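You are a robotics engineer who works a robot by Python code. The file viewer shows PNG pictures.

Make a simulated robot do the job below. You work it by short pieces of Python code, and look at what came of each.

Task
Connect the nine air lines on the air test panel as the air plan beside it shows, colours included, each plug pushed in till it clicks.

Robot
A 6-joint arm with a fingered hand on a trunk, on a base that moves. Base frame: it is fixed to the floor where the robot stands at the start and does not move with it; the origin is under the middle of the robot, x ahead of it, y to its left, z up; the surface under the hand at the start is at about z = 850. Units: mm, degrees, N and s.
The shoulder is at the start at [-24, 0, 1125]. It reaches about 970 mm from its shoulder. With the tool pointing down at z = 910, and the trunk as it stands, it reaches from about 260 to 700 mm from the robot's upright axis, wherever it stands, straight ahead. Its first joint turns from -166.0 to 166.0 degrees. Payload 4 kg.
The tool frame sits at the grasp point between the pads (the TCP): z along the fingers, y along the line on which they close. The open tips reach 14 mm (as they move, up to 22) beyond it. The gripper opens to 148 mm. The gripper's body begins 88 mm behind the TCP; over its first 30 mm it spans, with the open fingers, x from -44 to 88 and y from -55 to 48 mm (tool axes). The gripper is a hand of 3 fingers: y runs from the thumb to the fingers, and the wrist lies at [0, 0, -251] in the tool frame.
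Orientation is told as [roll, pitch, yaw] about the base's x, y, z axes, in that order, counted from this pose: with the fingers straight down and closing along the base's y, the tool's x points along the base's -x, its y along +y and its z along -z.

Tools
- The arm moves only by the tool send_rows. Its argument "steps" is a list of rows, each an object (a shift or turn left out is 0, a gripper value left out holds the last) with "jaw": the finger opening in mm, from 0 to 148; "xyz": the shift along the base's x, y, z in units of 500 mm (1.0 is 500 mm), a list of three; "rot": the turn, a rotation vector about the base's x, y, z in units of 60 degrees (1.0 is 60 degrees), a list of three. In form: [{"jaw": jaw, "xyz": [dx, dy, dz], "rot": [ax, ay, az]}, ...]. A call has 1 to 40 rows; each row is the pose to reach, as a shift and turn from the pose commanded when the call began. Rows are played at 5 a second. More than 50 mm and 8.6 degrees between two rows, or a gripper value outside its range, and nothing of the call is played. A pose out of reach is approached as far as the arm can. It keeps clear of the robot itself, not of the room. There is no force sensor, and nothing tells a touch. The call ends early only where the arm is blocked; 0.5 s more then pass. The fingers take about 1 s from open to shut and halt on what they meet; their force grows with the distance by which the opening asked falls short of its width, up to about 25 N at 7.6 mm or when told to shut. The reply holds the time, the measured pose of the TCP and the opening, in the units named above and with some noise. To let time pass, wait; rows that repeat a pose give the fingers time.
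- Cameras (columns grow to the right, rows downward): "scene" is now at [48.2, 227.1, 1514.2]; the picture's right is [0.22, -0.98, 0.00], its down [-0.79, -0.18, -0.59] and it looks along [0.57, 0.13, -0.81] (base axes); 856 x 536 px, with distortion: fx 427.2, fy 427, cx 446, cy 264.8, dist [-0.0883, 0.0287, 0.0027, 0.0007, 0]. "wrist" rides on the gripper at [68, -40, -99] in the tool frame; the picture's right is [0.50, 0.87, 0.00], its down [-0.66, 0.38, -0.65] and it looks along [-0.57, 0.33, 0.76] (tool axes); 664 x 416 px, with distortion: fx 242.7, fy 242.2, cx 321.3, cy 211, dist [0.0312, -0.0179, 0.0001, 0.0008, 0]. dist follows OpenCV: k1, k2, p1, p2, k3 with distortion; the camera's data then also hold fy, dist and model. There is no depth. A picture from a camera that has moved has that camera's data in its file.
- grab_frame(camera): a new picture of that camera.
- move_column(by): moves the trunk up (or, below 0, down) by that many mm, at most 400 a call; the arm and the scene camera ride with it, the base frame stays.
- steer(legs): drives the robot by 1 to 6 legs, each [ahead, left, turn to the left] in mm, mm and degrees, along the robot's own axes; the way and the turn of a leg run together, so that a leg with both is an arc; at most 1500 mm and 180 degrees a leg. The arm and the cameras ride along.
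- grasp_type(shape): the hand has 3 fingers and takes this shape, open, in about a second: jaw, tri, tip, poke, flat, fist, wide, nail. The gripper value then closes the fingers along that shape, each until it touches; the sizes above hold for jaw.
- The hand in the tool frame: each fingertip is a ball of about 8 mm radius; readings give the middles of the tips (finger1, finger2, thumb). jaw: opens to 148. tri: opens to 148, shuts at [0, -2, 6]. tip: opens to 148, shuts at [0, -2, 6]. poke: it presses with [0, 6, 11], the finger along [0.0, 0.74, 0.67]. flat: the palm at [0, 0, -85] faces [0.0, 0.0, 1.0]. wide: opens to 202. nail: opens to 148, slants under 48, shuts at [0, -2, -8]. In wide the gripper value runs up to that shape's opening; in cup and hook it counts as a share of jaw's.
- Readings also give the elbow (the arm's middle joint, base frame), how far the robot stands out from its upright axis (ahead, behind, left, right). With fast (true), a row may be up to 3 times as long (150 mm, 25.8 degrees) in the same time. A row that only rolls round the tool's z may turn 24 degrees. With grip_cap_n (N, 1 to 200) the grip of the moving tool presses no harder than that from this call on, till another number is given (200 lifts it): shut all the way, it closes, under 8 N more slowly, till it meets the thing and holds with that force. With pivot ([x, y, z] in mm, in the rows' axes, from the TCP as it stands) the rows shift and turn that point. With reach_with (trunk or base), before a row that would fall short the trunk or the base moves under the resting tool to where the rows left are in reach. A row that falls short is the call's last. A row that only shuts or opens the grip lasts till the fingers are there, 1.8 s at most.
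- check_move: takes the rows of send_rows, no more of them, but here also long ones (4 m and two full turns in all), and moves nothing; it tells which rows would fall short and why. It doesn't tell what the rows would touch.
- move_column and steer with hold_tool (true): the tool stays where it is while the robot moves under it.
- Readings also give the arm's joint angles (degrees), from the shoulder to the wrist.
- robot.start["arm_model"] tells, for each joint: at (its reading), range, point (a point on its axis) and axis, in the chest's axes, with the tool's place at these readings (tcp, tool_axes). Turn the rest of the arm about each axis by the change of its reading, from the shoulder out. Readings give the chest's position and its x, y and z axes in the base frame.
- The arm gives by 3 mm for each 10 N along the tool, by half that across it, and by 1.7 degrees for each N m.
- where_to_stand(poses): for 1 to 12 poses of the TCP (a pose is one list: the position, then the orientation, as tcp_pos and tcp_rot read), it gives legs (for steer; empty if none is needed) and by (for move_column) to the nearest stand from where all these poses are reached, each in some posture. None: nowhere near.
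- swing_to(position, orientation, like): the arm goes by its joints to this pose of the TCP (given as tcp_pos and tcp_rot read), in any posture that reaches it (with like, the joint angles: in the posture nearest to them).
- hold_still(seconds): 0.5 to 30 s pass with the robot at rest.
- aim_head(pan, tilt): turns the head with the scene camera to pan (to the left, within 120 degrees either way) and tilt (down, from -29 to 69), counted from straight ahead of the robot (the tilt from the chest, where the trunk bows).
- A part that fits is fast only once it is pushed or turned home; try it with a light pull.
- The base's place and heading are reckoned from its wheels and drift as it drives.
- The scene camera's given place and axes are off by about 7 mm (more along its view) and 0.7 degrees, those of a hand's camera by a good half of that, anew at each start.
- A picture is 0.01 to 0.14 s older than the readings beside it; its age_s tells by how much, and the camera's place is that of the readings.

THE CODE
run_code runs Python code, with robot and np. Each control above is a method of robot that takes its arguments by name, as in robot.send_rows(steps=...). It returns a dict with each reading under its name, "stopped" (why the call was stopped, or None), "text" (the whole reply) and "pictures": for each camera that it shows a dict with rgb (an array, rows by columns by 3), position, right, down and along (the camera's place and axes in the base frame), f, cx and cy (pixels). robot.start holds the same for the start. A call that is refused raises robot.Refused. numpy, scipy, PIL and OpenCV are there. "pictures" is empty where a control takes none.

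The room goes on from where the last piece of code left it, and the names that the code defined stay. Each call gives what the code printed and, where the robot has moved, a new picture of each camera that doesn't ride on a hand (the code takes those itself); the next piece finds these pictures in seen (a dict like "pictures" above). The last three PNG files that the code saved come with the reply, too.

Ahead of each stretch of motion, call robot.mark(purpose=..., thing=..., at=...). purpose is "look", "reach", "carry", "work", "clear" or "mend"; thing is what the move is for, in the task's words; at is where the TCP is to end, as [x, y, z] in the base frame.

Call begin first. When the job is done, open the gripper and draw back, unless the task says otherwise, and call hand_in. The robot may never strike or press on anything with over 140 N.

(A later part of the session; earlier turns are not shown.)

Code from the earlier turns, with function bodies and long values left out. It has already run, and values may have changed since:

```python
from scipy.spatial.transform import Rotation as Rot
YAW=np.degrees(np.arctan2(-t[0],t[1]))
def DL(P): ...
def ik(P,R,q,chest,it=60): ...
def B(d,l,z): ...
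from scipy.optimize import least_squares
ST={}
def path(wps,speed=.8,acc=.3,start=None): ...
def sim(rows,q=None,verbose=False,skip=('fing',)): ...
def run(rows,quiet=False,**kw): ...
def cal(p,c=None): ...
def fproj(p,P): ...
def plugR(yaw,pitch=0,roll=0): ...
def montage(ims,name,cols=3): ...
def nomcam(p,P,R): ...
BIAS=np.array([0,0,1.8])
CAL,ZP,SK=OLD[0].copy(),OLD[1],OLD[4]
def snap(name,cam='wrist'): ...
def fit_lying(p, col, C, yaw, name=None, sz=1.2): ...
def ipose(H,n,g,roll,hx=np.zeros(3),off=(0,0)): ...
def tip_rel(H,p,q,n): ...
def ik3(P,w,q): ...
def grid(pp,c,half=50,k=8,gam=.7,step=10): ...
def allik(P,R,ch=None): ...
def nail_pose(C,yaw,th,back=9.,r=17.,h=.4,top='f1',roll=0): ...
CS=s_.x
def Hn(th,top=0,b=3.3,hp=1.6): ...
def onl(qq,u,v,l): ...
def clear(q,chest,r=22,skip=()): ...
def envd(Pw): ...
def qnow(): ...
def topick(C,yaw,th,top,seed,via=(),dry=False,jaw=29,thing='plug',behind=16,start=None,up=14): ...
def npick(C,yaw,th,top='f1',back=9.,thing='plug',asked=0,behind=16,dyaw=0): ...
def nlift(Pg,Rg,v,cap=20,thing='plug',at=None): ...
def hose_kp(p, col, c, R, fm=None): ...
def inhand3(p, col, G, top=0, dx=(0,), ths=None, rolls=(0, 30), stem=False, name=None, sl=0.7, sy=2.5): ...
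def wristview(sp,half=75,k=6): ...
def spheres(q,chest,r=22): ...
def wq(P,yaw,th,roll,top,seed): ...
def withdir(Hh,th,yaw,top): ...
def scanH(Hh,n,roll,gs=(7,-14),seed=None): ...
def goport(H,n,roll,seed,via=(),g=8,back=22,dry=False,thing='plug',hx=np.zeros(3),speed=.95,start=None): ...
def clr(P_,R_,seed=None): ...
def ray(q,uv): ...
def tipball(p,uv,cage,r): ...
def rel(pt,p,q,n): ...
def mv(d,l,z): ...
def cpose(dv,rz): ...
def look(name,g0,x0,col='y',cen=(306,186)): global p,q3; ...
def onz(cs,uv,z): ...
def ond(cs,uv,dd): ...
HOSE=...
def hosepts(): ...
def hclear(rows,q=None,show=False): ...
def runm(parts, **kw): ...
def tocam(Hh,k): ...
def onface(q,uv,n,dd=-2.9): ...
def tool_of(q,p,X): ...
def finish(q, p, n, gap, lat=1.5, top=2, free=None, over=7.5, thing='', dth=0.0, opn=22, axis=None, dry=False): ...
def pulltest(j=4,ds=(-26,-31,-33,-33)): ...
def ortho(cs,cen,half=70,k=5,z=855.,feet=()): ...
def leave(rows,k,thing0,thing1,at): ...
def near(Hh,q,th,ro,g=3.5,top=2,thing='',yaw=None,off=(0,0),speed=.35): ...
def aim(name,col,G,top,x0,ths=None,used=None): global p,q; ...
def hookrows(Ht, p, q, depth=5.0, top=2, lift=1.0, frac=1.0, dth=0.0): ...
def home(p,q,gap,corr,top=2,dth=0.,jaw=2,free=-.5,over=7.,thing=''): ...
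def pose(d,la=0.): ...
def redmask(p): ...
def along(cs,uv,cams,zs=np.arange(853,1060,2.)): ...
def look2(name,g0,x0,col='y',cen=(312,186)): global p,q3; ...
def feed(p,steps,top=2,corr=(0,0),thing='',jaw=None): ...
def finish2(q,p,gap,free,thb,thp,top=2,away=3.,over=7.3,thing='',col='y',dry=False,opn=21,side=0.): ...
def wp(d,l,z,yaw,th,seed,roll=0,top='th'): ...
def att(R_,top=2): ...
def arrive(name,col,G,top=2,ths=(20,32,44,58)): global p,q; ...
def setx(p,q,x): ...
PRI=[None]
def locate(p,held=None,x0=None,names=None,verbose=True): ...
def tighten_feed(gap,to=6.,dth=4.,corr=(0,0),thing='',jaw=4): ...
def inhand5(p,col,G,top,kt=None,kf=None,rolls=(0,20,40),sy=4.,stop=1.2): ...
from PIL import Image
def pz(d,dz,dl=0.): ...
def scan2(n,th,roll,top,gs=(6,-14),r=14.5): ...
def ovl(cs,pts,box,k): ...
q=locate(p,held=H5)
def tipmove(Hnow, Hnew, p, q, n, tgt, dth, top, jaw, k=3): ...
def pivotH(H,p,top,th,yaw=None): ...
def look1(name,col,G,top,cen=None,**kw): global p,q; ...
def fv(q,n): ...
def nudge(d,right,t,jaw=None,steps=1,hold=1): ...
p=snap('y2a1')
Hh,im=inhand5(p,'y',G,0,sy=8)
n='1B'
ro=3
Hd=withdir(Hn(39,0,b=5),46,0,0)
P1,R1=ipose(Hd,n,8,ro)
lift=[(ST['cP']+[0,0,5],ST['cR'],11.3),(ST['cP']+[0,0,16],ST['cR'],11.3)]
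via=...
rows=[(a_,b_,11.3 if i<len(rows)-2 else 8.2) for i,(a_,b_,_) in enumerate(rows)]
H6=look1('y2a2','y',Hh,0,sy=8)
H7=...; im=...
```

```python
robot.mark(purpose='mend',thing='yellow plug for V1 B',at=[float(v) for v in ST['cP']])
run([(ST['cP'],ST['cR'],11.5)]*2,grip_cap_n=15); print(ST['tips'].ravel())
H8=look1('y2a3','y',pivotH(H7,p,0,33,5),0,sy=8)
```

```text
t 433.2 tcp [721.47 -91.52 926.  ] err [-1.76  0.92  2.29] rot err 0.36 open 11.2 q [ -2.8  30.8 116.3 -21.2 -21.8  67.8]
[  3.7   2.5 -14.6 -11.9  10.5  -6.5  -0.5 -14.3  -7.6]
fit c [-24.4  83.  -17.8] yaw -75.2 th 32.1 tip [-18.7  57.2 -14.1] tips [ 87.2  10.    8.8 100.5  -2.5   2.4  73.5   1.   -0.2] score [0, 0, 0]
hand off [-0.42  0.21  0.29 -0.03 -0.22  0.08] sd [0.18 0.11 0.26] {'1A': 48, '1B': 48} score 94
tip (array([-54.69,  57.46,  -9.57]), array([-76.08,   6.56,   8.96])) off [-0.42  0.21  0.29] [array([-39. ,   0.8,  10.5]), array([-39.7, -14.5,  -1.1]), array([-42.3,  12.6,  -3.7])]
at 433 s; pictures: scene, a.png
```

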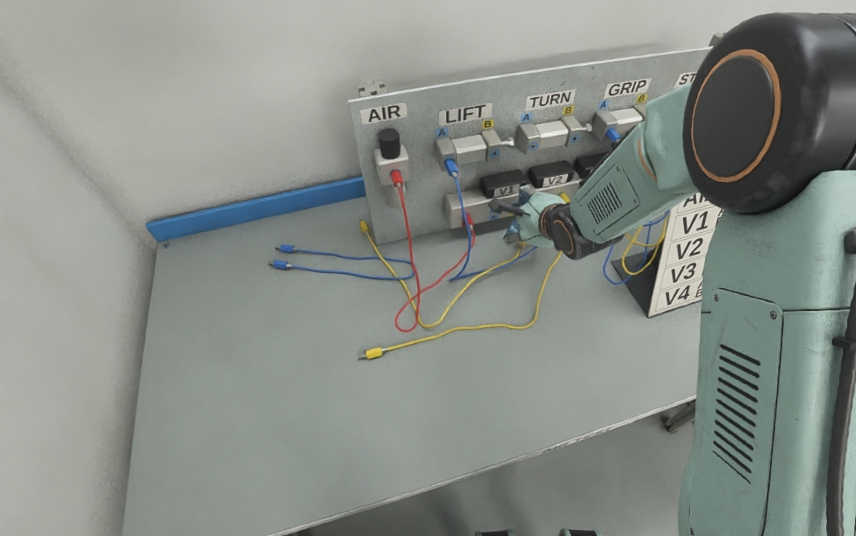

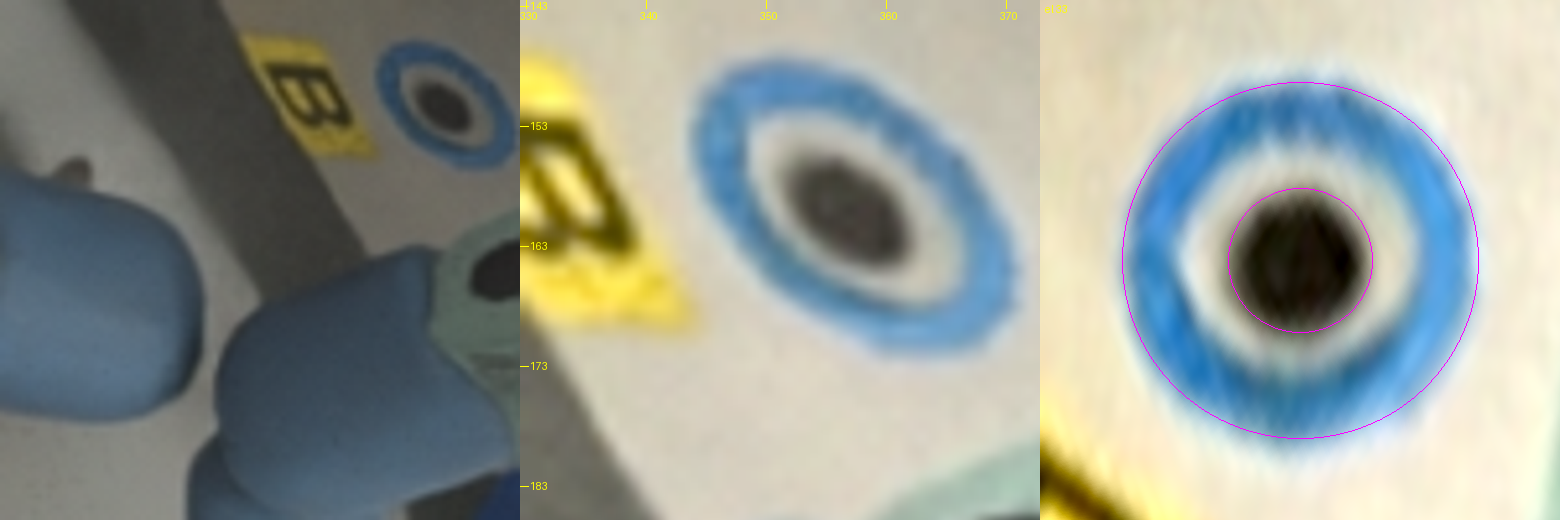

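```python
Image.fromarray(p['rgb']).resize((1328,832),Image.BICUBIC).save('w.png')
s=seen['scene']; Image.fromarray(s['rgb'][180:370,340:600]).resize((1300,950),Image.BICUBIC).save('a.png')
```

```text
at 433 s; pictures: w.png, a.png
```

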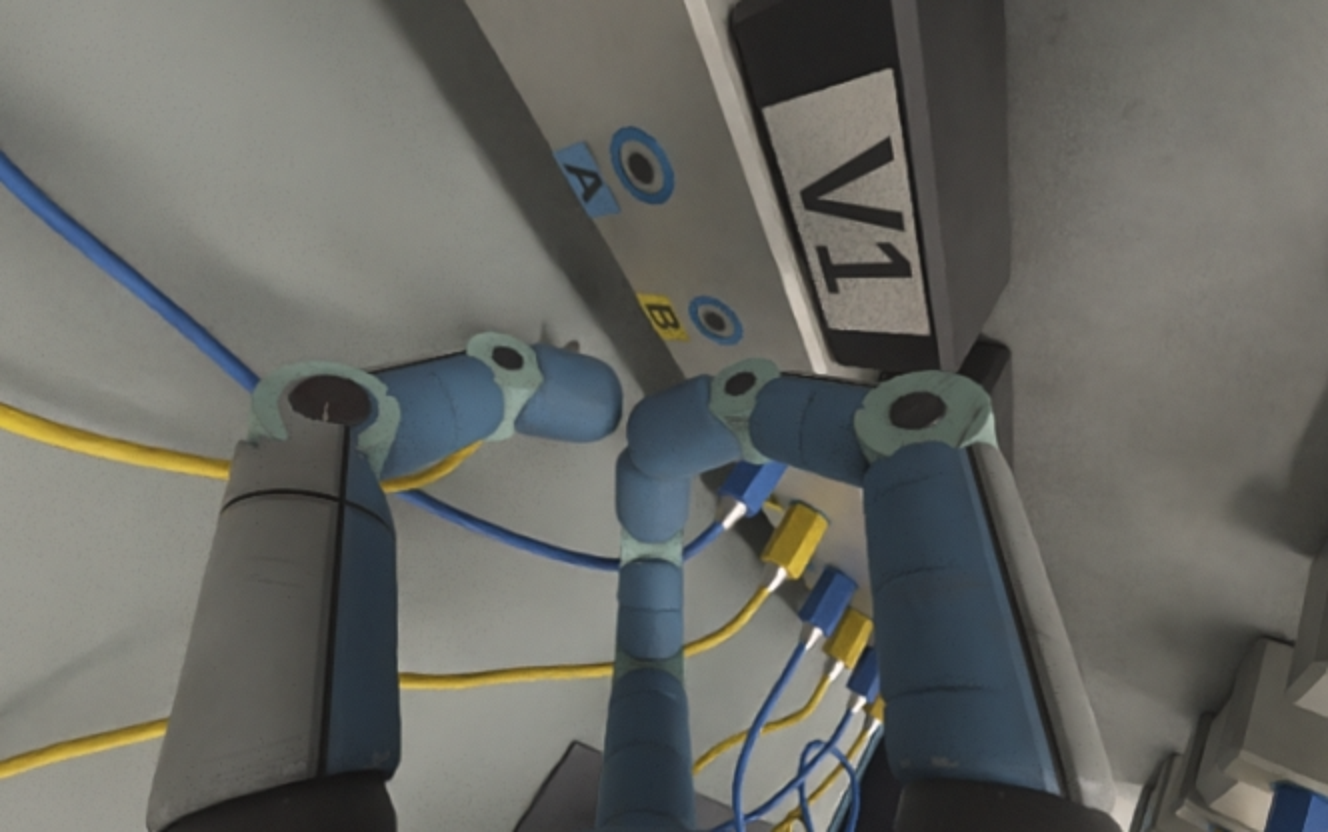

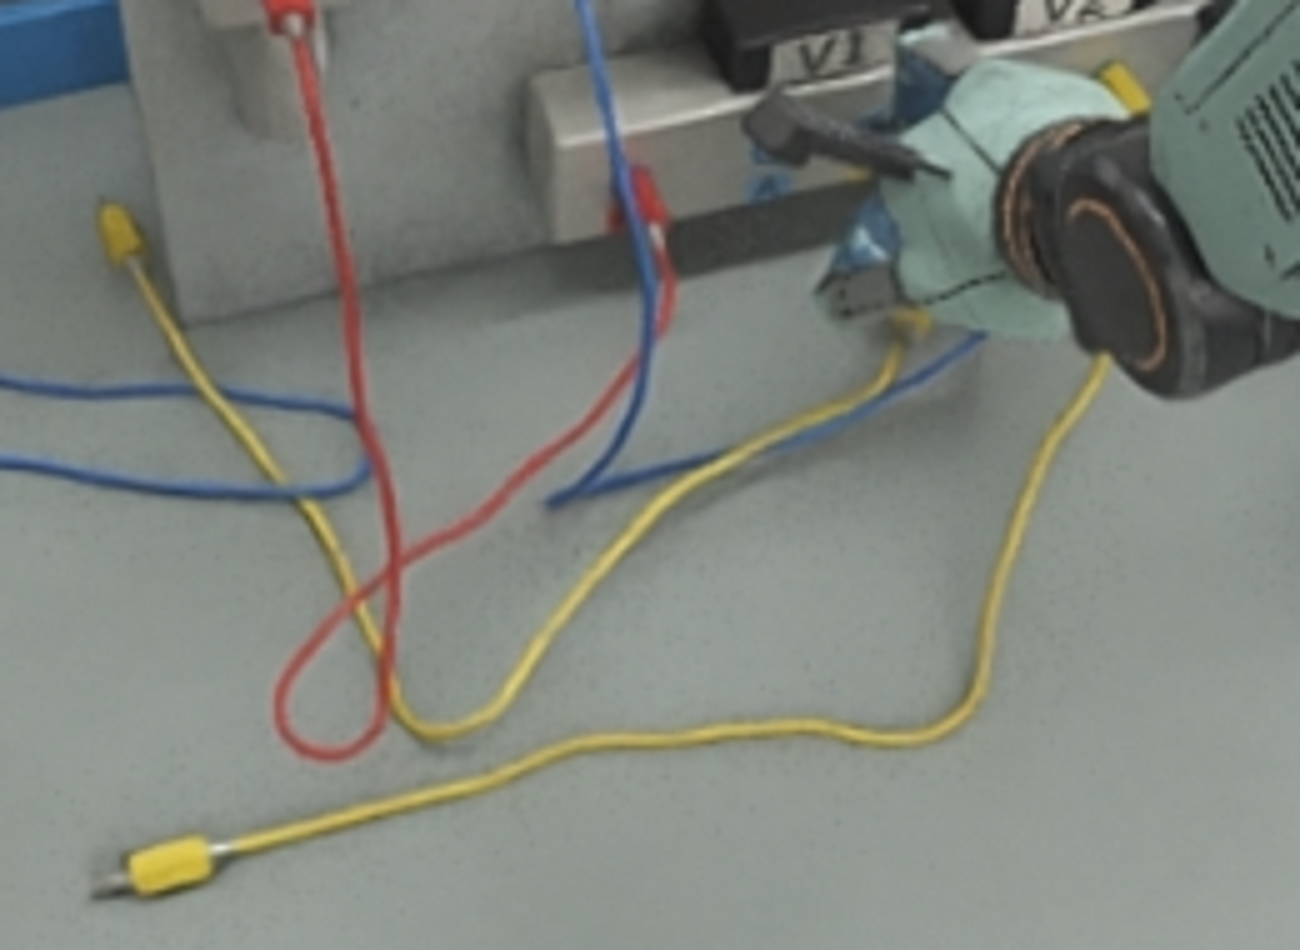

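```python
cs=cal(s,CS)
for z in (855,858,862): print('tip',z,DL(onz(q,(286.5,171.5),z)))
def tri(c1,u1,c2,u2):
    return B(*least_squares(lambda v:np.r_[fproj(c1,B(*v))[0]-u1,fproj(c2,B(*v))[0]-u2],[700,-90,870]).x)
for z in (860,870,880): print('hose at ferrule',z,DL(onz(cs,(520.2,250),z)),'body rear',DL(onz(cs,(522,244),z)),'wrist hose',DL(onz(q,(238,223),z)),DL(onz(q,(195,243),z)))
montage([grid(p,(270,185),half=50,k=7),Image.fromarray(s['rgb'][225:275,495:545]).resize((700,700),Image.BICUBIC)],'a.png',2)
```

```text
tip 855 [ 746.87 -103.35  855.  ]
tip 858 [ 745.62 -101.81  858.  ]
tip 862 [743.96 -99.76 862.  ]
hose at ferrule 860 [694.75 -87.52 860.  ] body rear [707.95 -97.14 860.  ] wrist hose [ 692.03 -100.43  860.  ] [665.51 -88.15 860.  ]
hose at ferrule 870 [687.88 -83.07 870.  ] body rear [700.88 -92.54 870.  ] wrist hose [691.18 -95.31 870.  ] [666.32 -83.81 870.  ]
hose at ferrule 880 [681.   -78.62 880.  ] body rear [693.81 -87.95 880.  ] wrist hose [690.33 -90.2  880.  ] [667.13 -79.46 880.  ]
at 433 s; pictures: a.png
```

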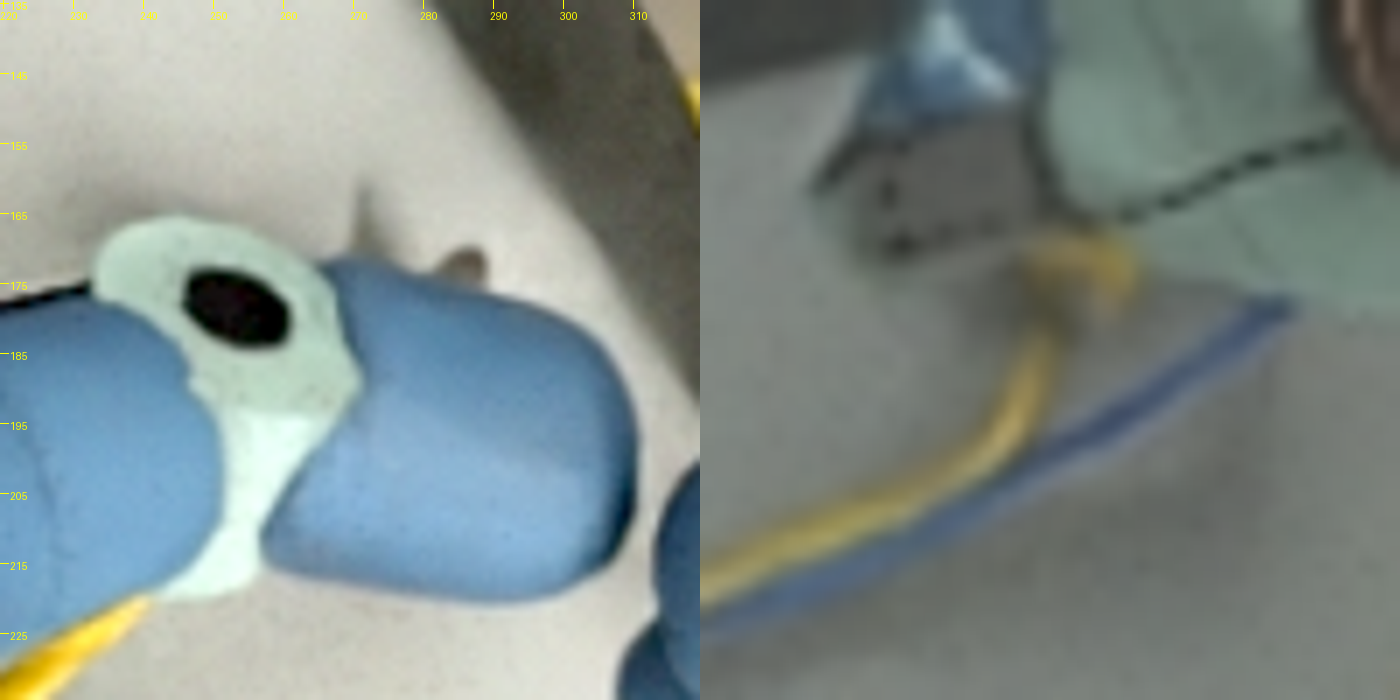

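```python
C,yw=B(718,-98,ZP),YAW-7
Pg,Rg=nail_pose(C,yw,39,back=7.5,top='f1'); Pa=Pg+B(-6,0,19)
print(allik(Pg,Rg)); print(clear(ik(Pg,Rg,ST['q'],ST['ch'])[0],ST['ch'],r=20.5)[:4])
rows=path([(B(716,-93,918),Rot.from_rotvec(.35*Rot.from_matrix(Rg@ST['cR'].T).as_rotvec()).as_matrix()@ST['cR'],20),(Pa,Rg,25)]) if False else None
def lerpR(Ra,Rb,w): return Rot.from_rotvec(w*Rot.from_matrix(Rb@Ra.T).as_rotvec()).as_matrix()@Ra
rows=[(B(716,-93,917),lerpR(ST['cR'],Rg,.3),20),(B(714,-96,900),lerpR(ST['cR'],Rg,.65),25),(Pa+[0,0,7],lerpR(ST['cR'],Rg,.95),25),(Pa,Rg,25)]
sim(rows,verbose=True); hclear(rows)
```

```text
[array([ -3.87,  39.1 , 110.25, -12.39, -16.11,  66.86])]
[(-4, 'table', 'fing1b'), (3, 'manif', 'fing2a'), (28, 'plugs', 'cam'), (46, 'panel', 'fing2a')]
0 [716. -93. 917.] [ -3.27  31.27 115.91 -18.44 -19.26  67.68] 0.0 3 (63, 'plugs', 'cam')
1 [714. -96. 900.] [ -3.44  33.06 114.53 -16.4  -17.04  68.18] 0.0 2 (66, 'plugs', 'cam')
2 [716.3  -98.53 883.42] [ -3.66  35.22 112.38 -14.67 -14.8   68.68] 0.0 2 (51, 'plugs', 'cam')
3 [716.3  -98.53 876.42] [ -3.72  36.11 112.   -13.81 -14.92  68.2 ] 0.0 1 (45, 'plugs', 'cam')
rows 4 end q [ -3.72  36.11 112.   -13.81 -14.92  68.2 ] max dq 3 max err 0.0 clear (45, 'plugs', 'cam', 3)
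hoses {'LA': (38, 'cam', 0), 'AIR': (48, 'fing4t', 0), '2A': (-6, 'fing2b', 1), 'GA': (73, 'fing4b', 1), '2B': (16, 'fing4b', 3)}
at 433 s; pictures: none, as the robot has not moved
```

```python
robot.mark(purpose='mend',thing='fallen yellow plug for V1 B',at=[float(v) for v in Pg])
run(rows+[rows[-1]])
p=snap('y2a4'); r_=fit_lying(p,'y',C,yw)
Image.fromarray(p['rgb']).resize((1328,832),Image.BICUBIC).save('w.png')
if r_: C,yw,im=r_; im.save('a.png')
```

```text
t 434.8 tcp [715.23 -98.73 878.  ] err [-1.07 -0.2   1.58] rot err 0.1 open 24.9 q [ -3.7  35.6 112.5 -13.9 -14.9  68.3]
plug [ 715.57 -100.93  860.31] yaw -40.1 edges 76 14 False rms 0.3
at 435 s; pictures: scene, w.png, a.png
```

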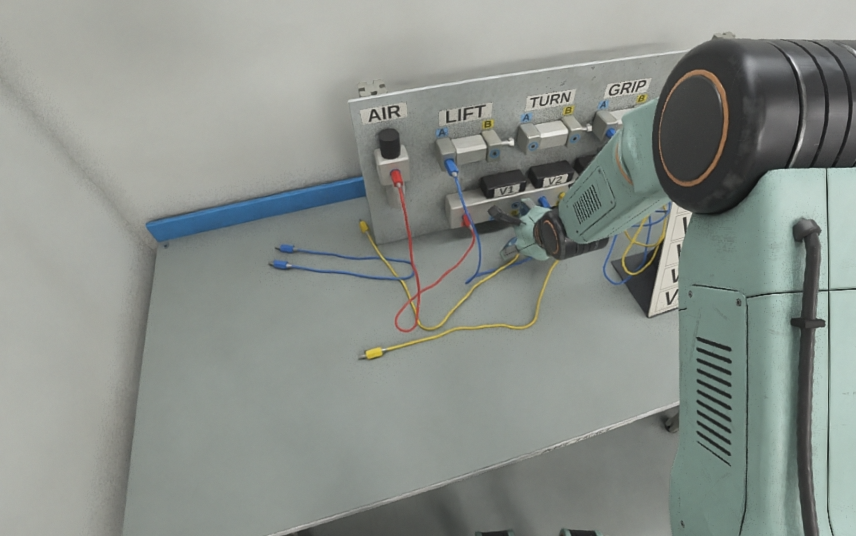

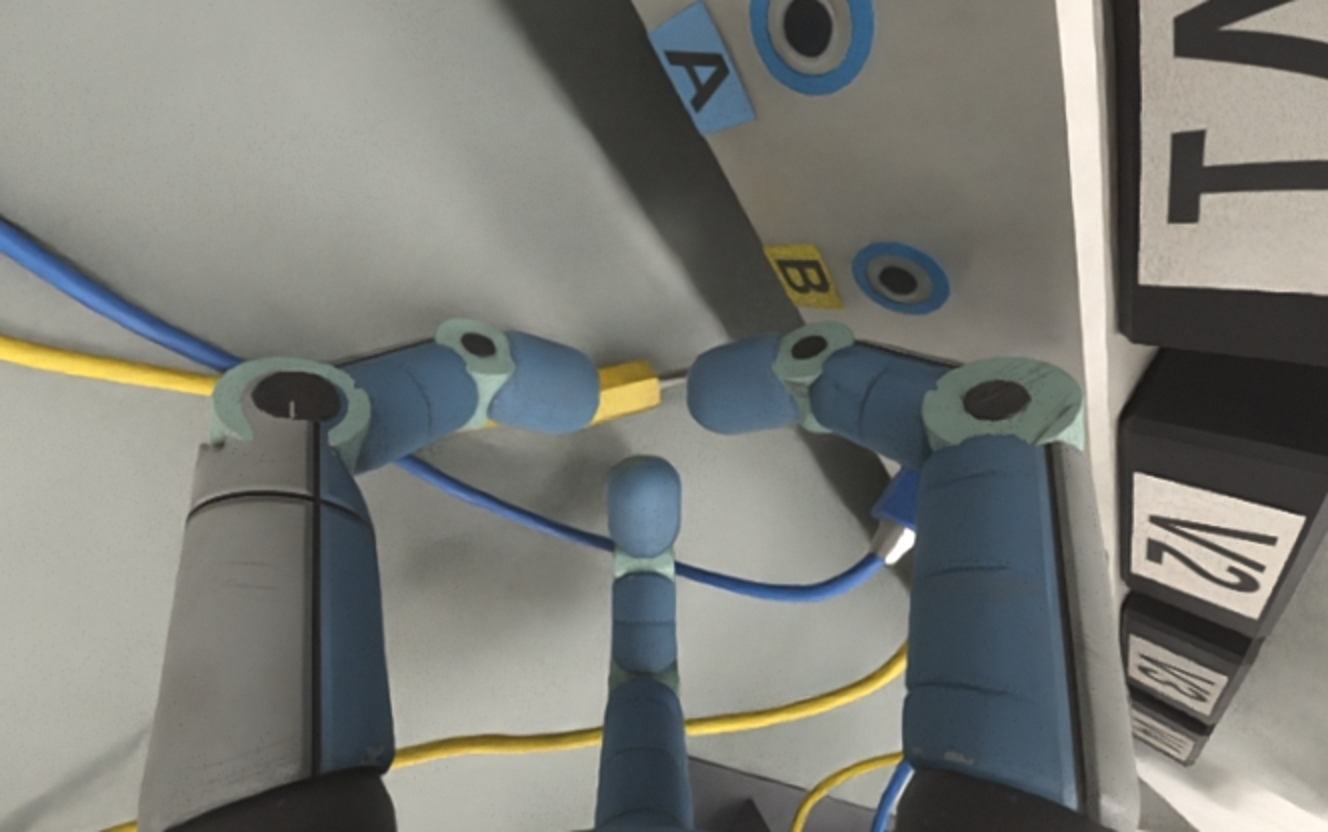

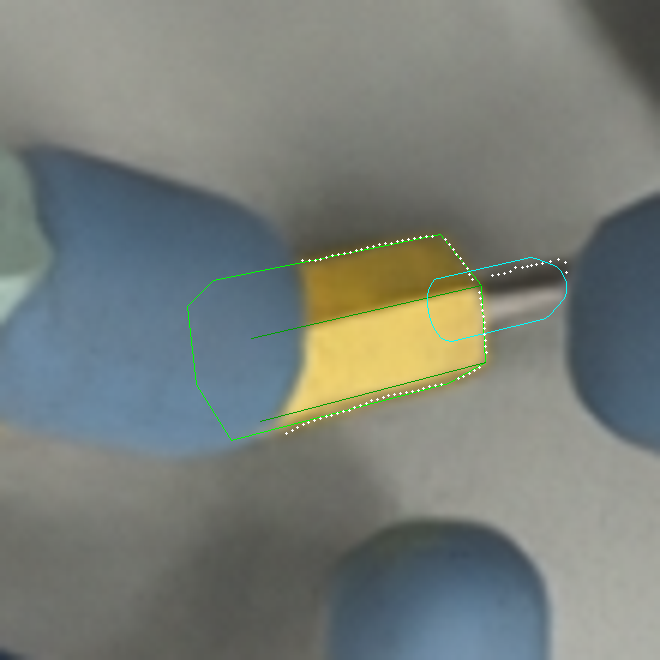

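```python
for dy in (30,25,20,15,10):
  for th_ in (39,):
    Pg,Rg=nail_pose(C,yw+dy,th_,back=7,top='f1'); qq_,e=ik(Pg,Rg,ST['q'],ST['ch']); S_,nm_=spheres(qq_,ST['ch'],21.5); o=envd(S_[:,:3])
    i=list(nm_).index('cam'); print(dy,qq_.round(),DL(S_[i,:3]),{k:round(v[i]-18) for k,v in o.items() if v[i]<60},clear(qq_,ST['ch'],r=21.5)[1:3])
Pg,Rg=nail_pose(C,yw+20,39,back=6.5,top='f1')
qq=nomcam(p,p['cP']+BIAS,p['cR']); ortho(qq,(700,-100),half=70,k=6,feet=[(Pg,Rg,28,(255,0,255))]).save('a.png')
```

```text
30 [ -4.  39. 111.  -4. -16.  61.] [699.67 -24.11 966.77] {'manif': 38, 'plugs': 28} [(3, 'manif', 'fing2a'), (25, 'plugs', 'fing4a')]
25 [ -6.  39. 111.  12. -16.  52.] [706.41 -23.03 966.77] {'manif': 31, 'plugs': 25} [(4, 'manif', 'fing2a'), (23, 'plugs', 'fing4a')]
20 [ -8.  39. 110.  26. -17.  42.] [713.23 -22.52 966.76] {'manif': 25, 'plugs': 23} [(5, 'manif', 'fing2a'), (21, 'plugs', 'fing4a')]
15 [ -9.  39. 110.  40. -18.  34.] [720.07 -22.61 966.76] {'manif': 18, 'plugs': 22} [(6, 'manif', 'fing2a'), (19, 'plugs', 'fing4a')]
10 [-11.  40. 109.  52. -20.  27.] [726.89 -23.3  966.76] {'manif': 12, 'plugs': 22} [(7, 'manif', 'fing2a'), (17, 'plugs', 'fing4a')]
at 435 s; pictures: a.png
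```

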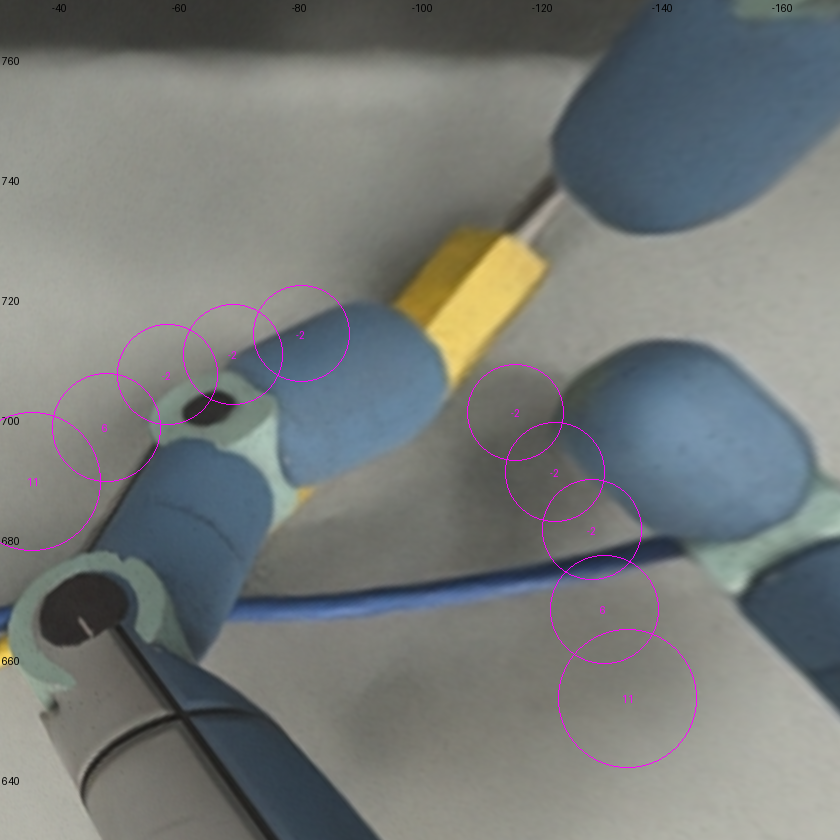

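```python
DY=13
Pg,Rg=nail_pose(C,yw+DY,38,back=7.5,top='f1'); P0,R_=ST['cP'],ST['cR']
rows=[(P0+(Pg+[0,0,17]-P0)*.35,lerpR(R_,Rg,.35),27),(P0+(Pg+[0,0,17]-P0)*.7,lerpR(R_,Rg,.7),28),(Pg+[0,0,15],Rg,28),(Pg+[0,0,7],Rg,28)]
sim(rows); run(rows+[rows[-1]])
p=snap('y2a5'); r_=fit_lying(p,'y',C,yw)
if r_: C,yw,im=r_; montage([im,Image.fromarray(p['rgb']).resize((940,589))],'a.png',2)
```

```text
rows 4 end q [ -9.74  38.5  108.88  49.71 -17.24  26.64] max dq 24 max err 0.0 clear (17, 'manif', 'cam', 3)
t 436.0 tcp [ 719.07 -102.6   865.9 ] err [-0.33  0.29  1.29] rot err 0.16 open 27.8 q [ -9.7  38.  109.4  49.4 -17.2  26.8]
plug [715.21 -99.06 862.63] yaw -39.7 edges 101 29 True rms 0.29
at 436 s; pictures: scene, a.png
```

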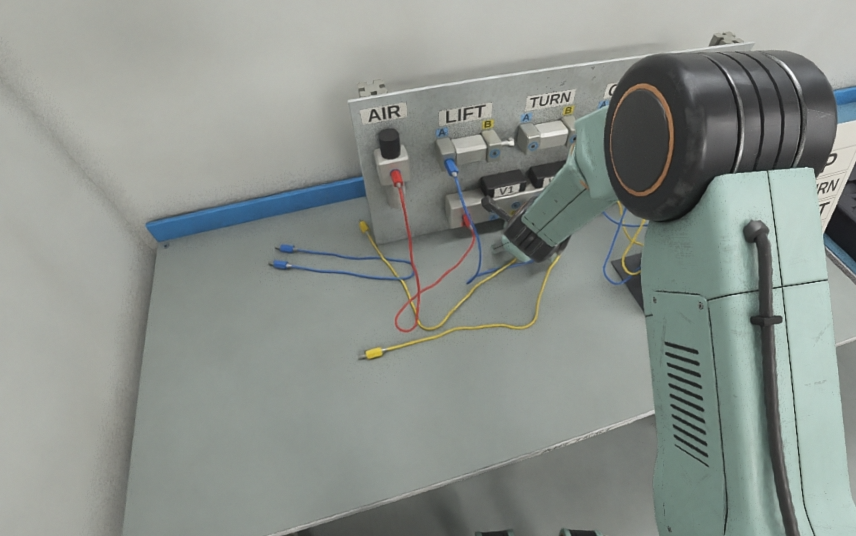

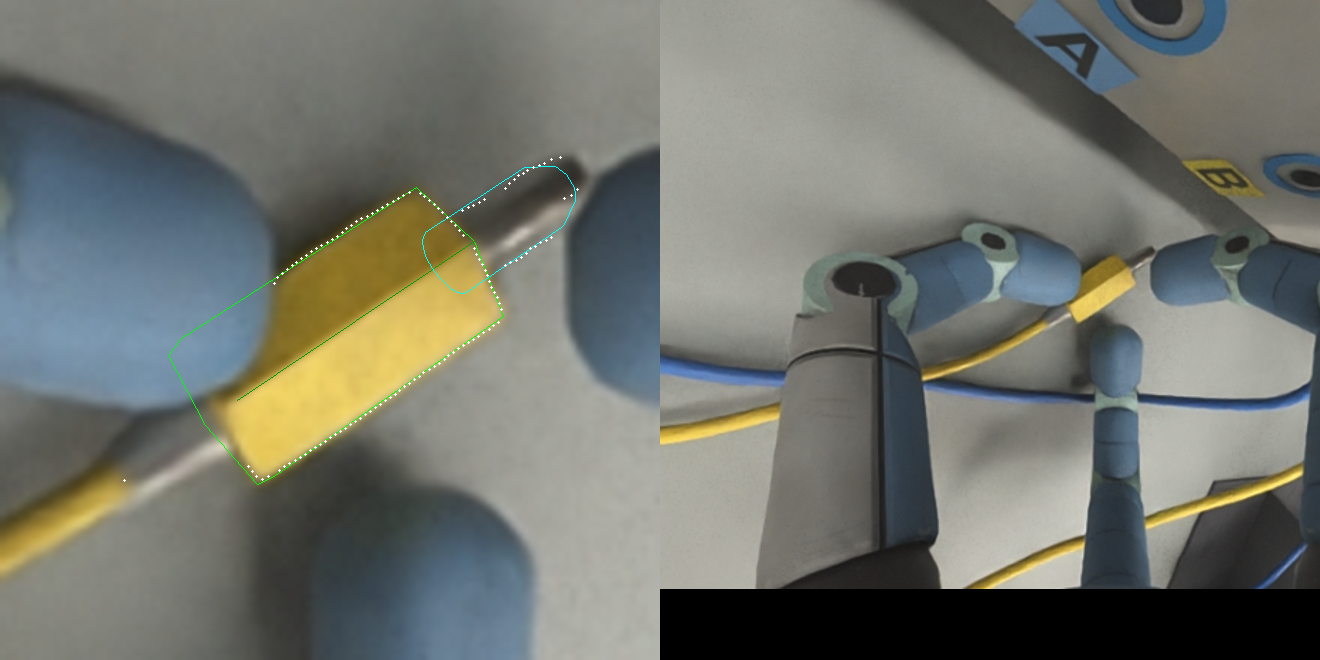

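```python
C,yw,im=fit_lying(p,'y',C,yw,sz=.25); C[2]=ZP
Pg,Rg=nail_pose(C,yw+DY,38,back=7.5,top='f1'); j=ST['jaw']; a_=11.3
run([(Pg+[0,0,2],Rg,j),(Pg+[0,0,-.5],Rg,j),(Pg+[0,0,-1.6],Rg,a_),(Pg+[0,0,-2],Rg,a_),(Pg+[0,0,-2],Rg,a_),(Pg+[0,0,-2],Rg,a_)],grip_cap_n=8); print(ST['tips'].ravel())
G=(Rg.T@(C-BIAS-Pg),Rg.T@plugR(yw))
p=snap('y2a6'); Hh,im=inhand5(p,'y',G,0,sy=8)
montage([im,grid(p,(330,186),half=50,k=7)],'a.png',2)
```

```text
plug [715.19 -99.78 861.62] yaw -39.6 edges 98 29 True rms 0.27
t 437.8 tcp [ 718.05 -100.1   857.8 ] err [-0.99  1.62  2.59] rot err 0.23 open 12.3 q [ -9.7  39.  109.4  46.1 -17.6  29.7]
[  7.4   4.2 -12.6 -10.8   9.3  -8.5   0.6 -15.   -8.2]
fit c [-0.2 -0.1 -2.7] yaw 1.0 th 38.7 tip [20.6  0.4 13.9] tips [  0.6  -0.1  13.1  -7.4 -13.3   1.5  -8.5  13.5   0.2] score [35, 35, 35]
at 438 s; pictures: scene, a.png
```

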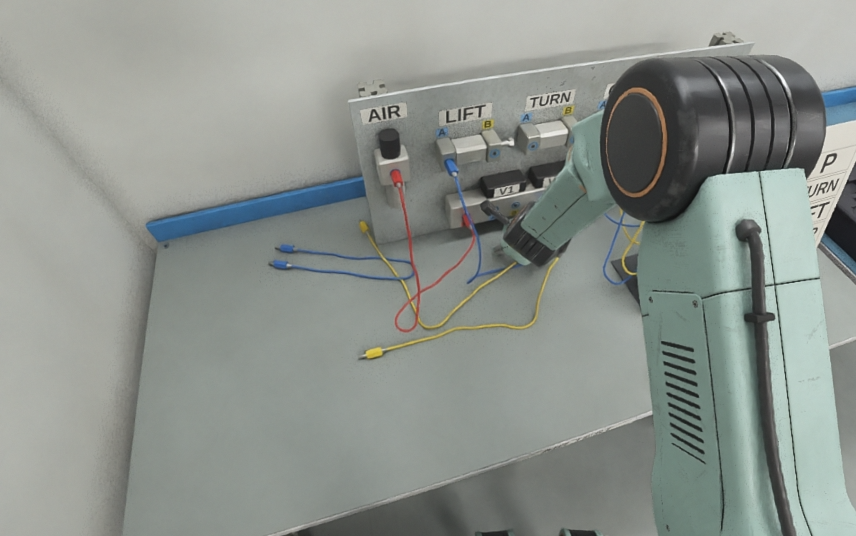

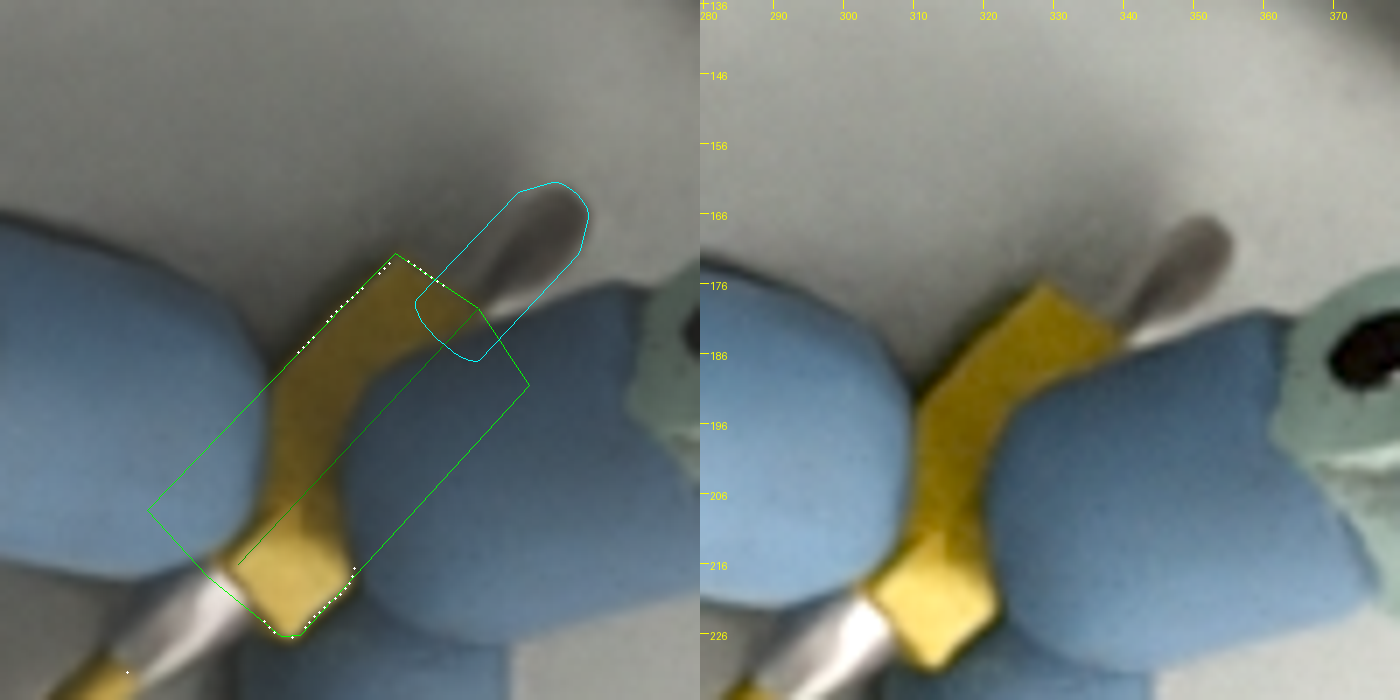

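```python
Hd=withdir(Hn(38,0,b=4.5),45,0,0); P1,R1=ipose(Hd,n,8,ro); P0,R_=ST['cP'],ST['cR']; j=11.3
rows=[(P0+[0,0,5],R_,j),(P0+B(-3,1,16),lerpR(R_,R1,.1),j),(B(711,-97,888),lerpR(R_,R1,.37),j),(B(711,-94,905),lerpR(R_,R1,.64),j),(B(715,-93,919),lerpR(R_,R1,.88),j),(P1,R1,j)]
sim([(a_,b_,13) for a_,b_,_ in rows],skip=('fing0',)); print(DL(P1))
robot.mark(purpose='carry',thing='yellow plug to V1 B',at=[float(v) for v in P1])
run(rows+[rows[-1]],grip_cap_n=15); print(ST['tips'].ravel())
H6=look1('y2a7','y',Hh,0,sy=8)
```

```text
rows 6 end q [ -3.1   31.2  115.17 -20.94 -19.73  67.99] max dq 20 max err 0.0 clear (1, 'table', 'fing1b', 0)
[722.72 -92.44 923.46]
t 439.6 tcp [721.84 -91.   925.2 ] err [-0.89  1.44  1.74] rot err 0.24 open 10.4 q [ -2.9  30.7 115.7 -21.7 -20.1  68.5]
[  9.6   5.1  -9.5 -11.9   9.2  -7.6  -0.7 -14.8  -6.7]
fit c [-0.   0.6 -2.9] yaw 1.8 th 27.7 tip [23.6  1.4  9.5] tips [  6.6  -0.6  10.9  -7.7 -14.3   1.3  -8.4  12.2  -0.1] score [57, 57, 57]
hand off [ 0.05 -0.23  0.32 -0.02 -0.11  0.04] sd [0.18 0.11 0.26] {'1A': 48, '1B': 41} score 86
tip (array([-8.18,  1.66,  6.88]), array([ 2.29, 17.26, -5.61])) off [ 0.05 -0.23  0.32] [array([-30.6,   1.1,  11.3]), array([-41. , -13.8,  -1. ]), array([-42. ,  12.4,  -4.6])]
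at 440 s; pictures: scene, a.png
```

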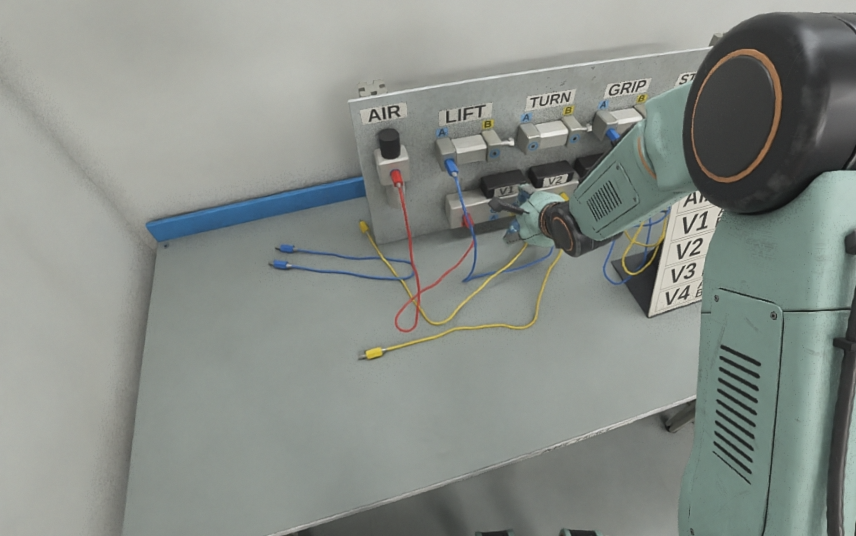

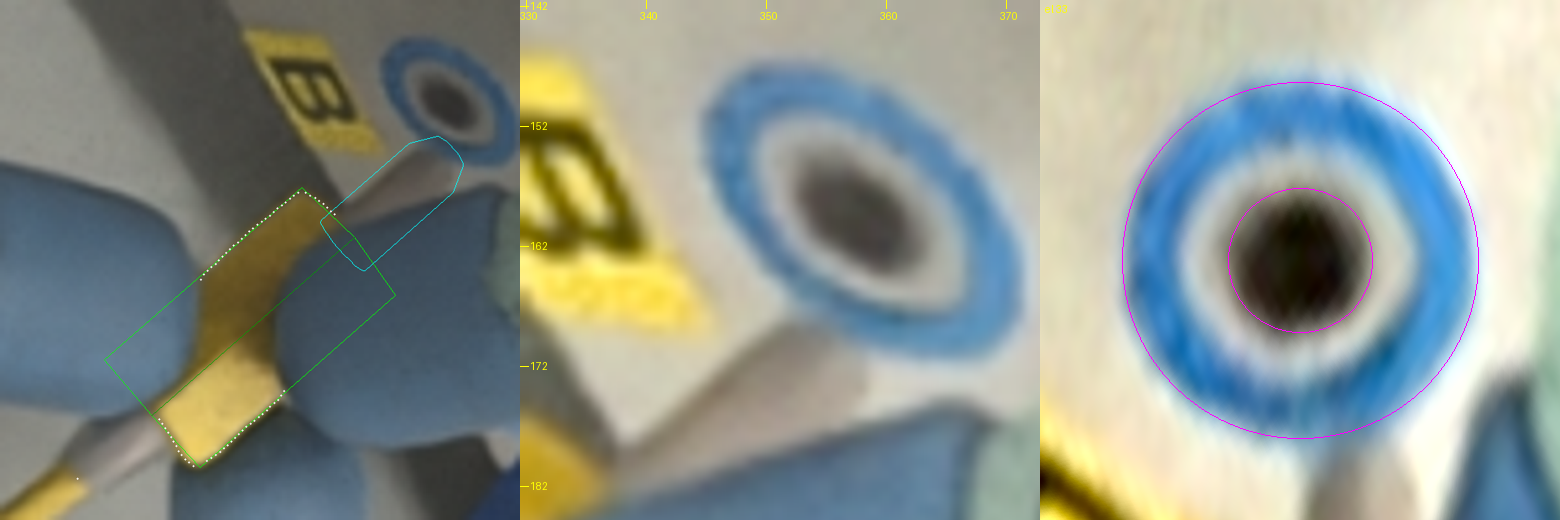

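```python
H7,im=inhand5(p,'y',Hh,0,kt=np.array([357.2,170.5]),sy=8,stop=.7); print(tip_rel(H7,p,q,n),fv(q,n))
montage([im,grid(p,(325,190),half=50,k=7)],'a.png',2)
```

```text
fit c [-0.3  0.1 -2.3] yaw -1.6 th 32.9 tip [22.1 -0.7 12.2] tips [  5.4   0.7  12.1  -7.  -14.1   1.8  -9.2  12.1  -0.7] score [48, 48, 48]
(array([-7.29, -0.65,  4.03]), array([-1.59, 12.29, -6.46])) (array([-0.01, -0.78,  0.62]), array([0.01, 0.62, 0.78]))
at 440 s; pictures: a.png
```

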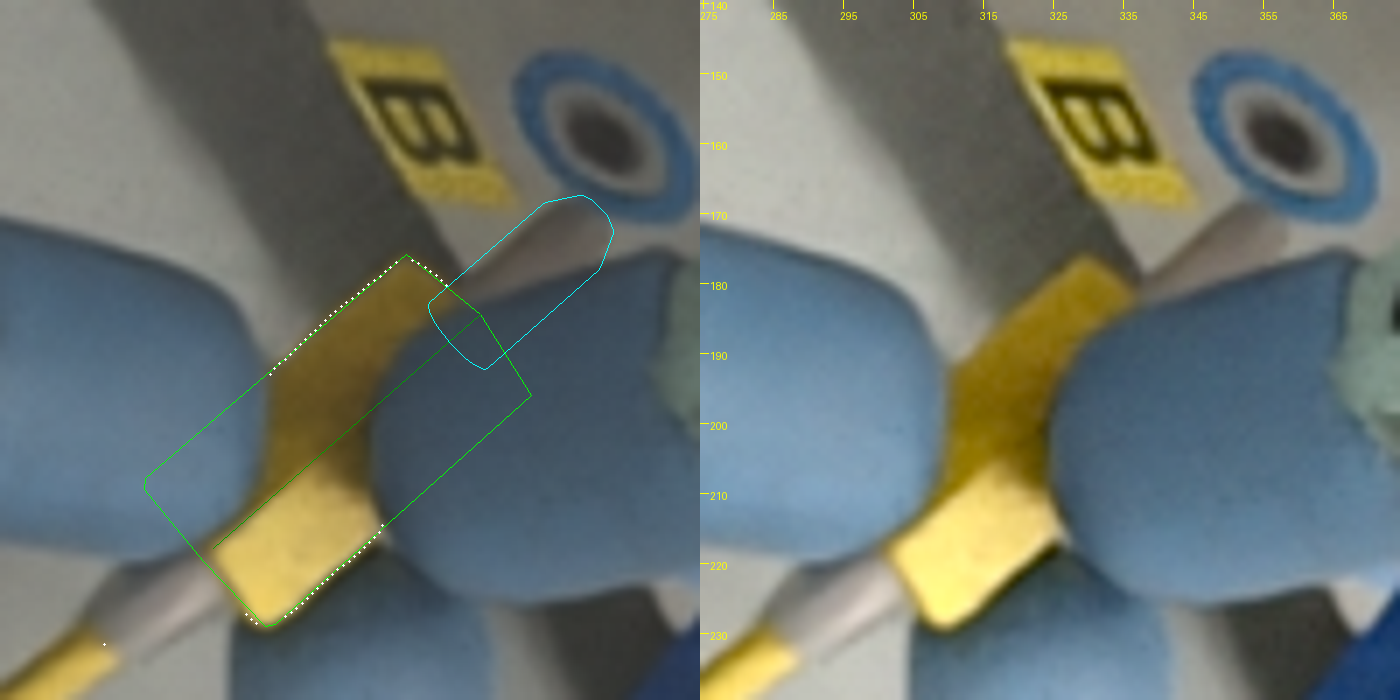

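```python
rows=tipmove(H7,H7,p,q,n,(-1.6,0,.3),-1,0,11.3,k=2)
robot.mark(purpose='work',thing='yellow plug into V1 B',at=[float(v) for v in rows[-1][0]+mv(6,0,5)])
run(rows+[rows[-1]]); H8=look1('y2a8','y',H7,0,sy=8,stop=.7); print(tip_rel(H7,p,q,n))
```

```text
t 440.5 tcp [726.87 -90.22 921.6 ] err [-1.42  1.6   1.45] rot err 0.42 open 10.3 q [ -3.4  31.4 114.2 -21.5 -18.3  68.5]
fit c [-1.1 -0.7 -0.9] yaw -2.4 th 35.3 tip [20.7 -1.8 14.5] tips [  5.6   1.8  12.9  -7.1 -13.5   3.2  -9.5  12.8   0.4] score [48, 48, 48]
hand off [-0.4  -0.01  0.43 -0.09 -0.2   0.13] sd [0.21 0.13 0.29] {'1A': 48, '1B': 29} score 73
tip (array([-1.49, -0.99, -2.15]), array([-2.39,  8.99, -0.05])) off [-0.4  -0.01  0.43] [array([-24.3,   2.1,   7.3]), array([-35.8, -13. ,  -4. ]), array([-36.9,  13.3,  -7.7])]
(array([-2.07,  0.21,  0.43]), array([-1.53, 11.36, -6.57]))
at 440 s; pictures: scene, a.png
```

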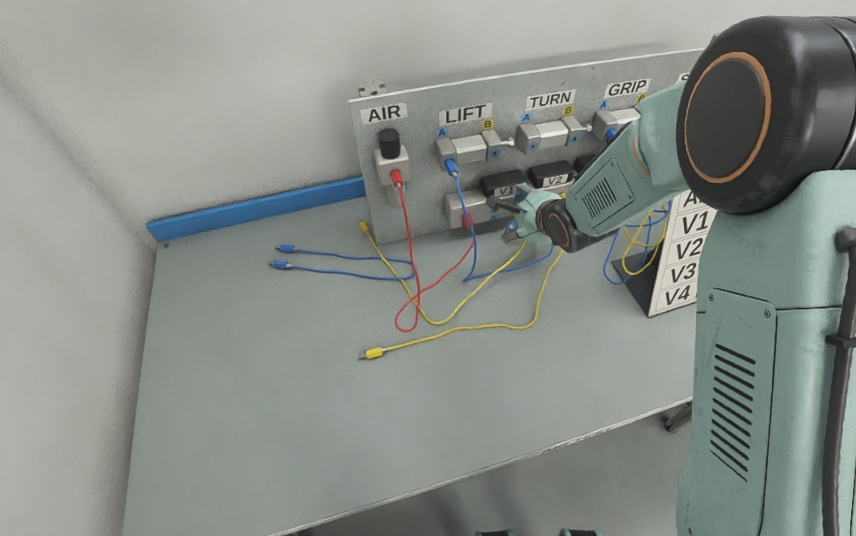

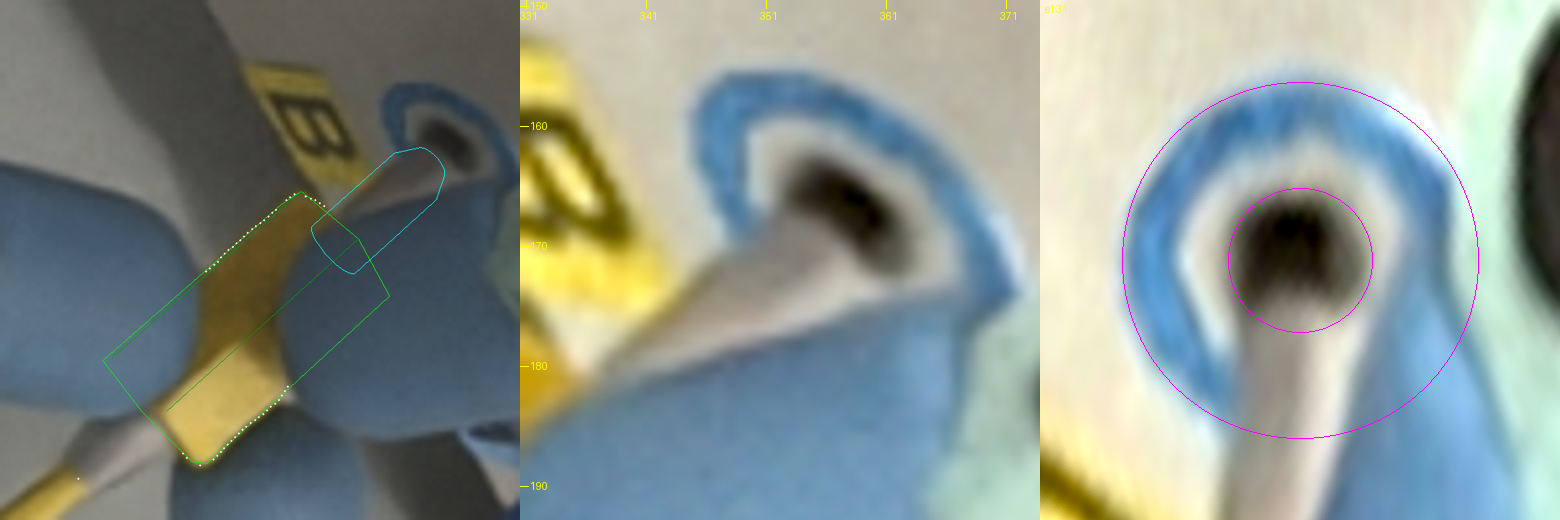

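```python
v_,u_=fv(q,n); c=v_*.25+u_*.8; P0,R_=ST['cP'],ST['cR']; j=ST['jaw']
rows=[(P0+mv(*(np.array(v)+c)),R_,j) for v in [(0,0,0),(1.6,0,0),(3.2,0,0),(4.3,0,.5),(5.,0,2.),(5.5,-.2,3.8),(5.8,-.4,5.3),(5.8,-.4,5.3)]]
run(rows); x=look2('y2a9',10,q['x'],col='y',cen=(335,186)); print(x)
```

```text
t 442.1 tcp [732.45 -91.49 927.3 ] err [-1.65  0.49  1.08] rot err 0.36 open 10.3 q [ -3.4  31.1 113.1 -23.  -17.   70.1]
1B gap 12.7 yaw -7.9 pitch -8.5 roll -9 score 42 rings {'1A': 48, '1B': 25} hand off [-0.79 -0.89 -0.51]
[array([-18.8,   1. ,  12.4]), array([-30.4, -14. ,   1.1]), array([-31.5,  12.2,  -2.5])]
[12.69 -7.92 -8.5  -8.57  0.54  0.02]
at 442 s; pictures: scene, a.png
```

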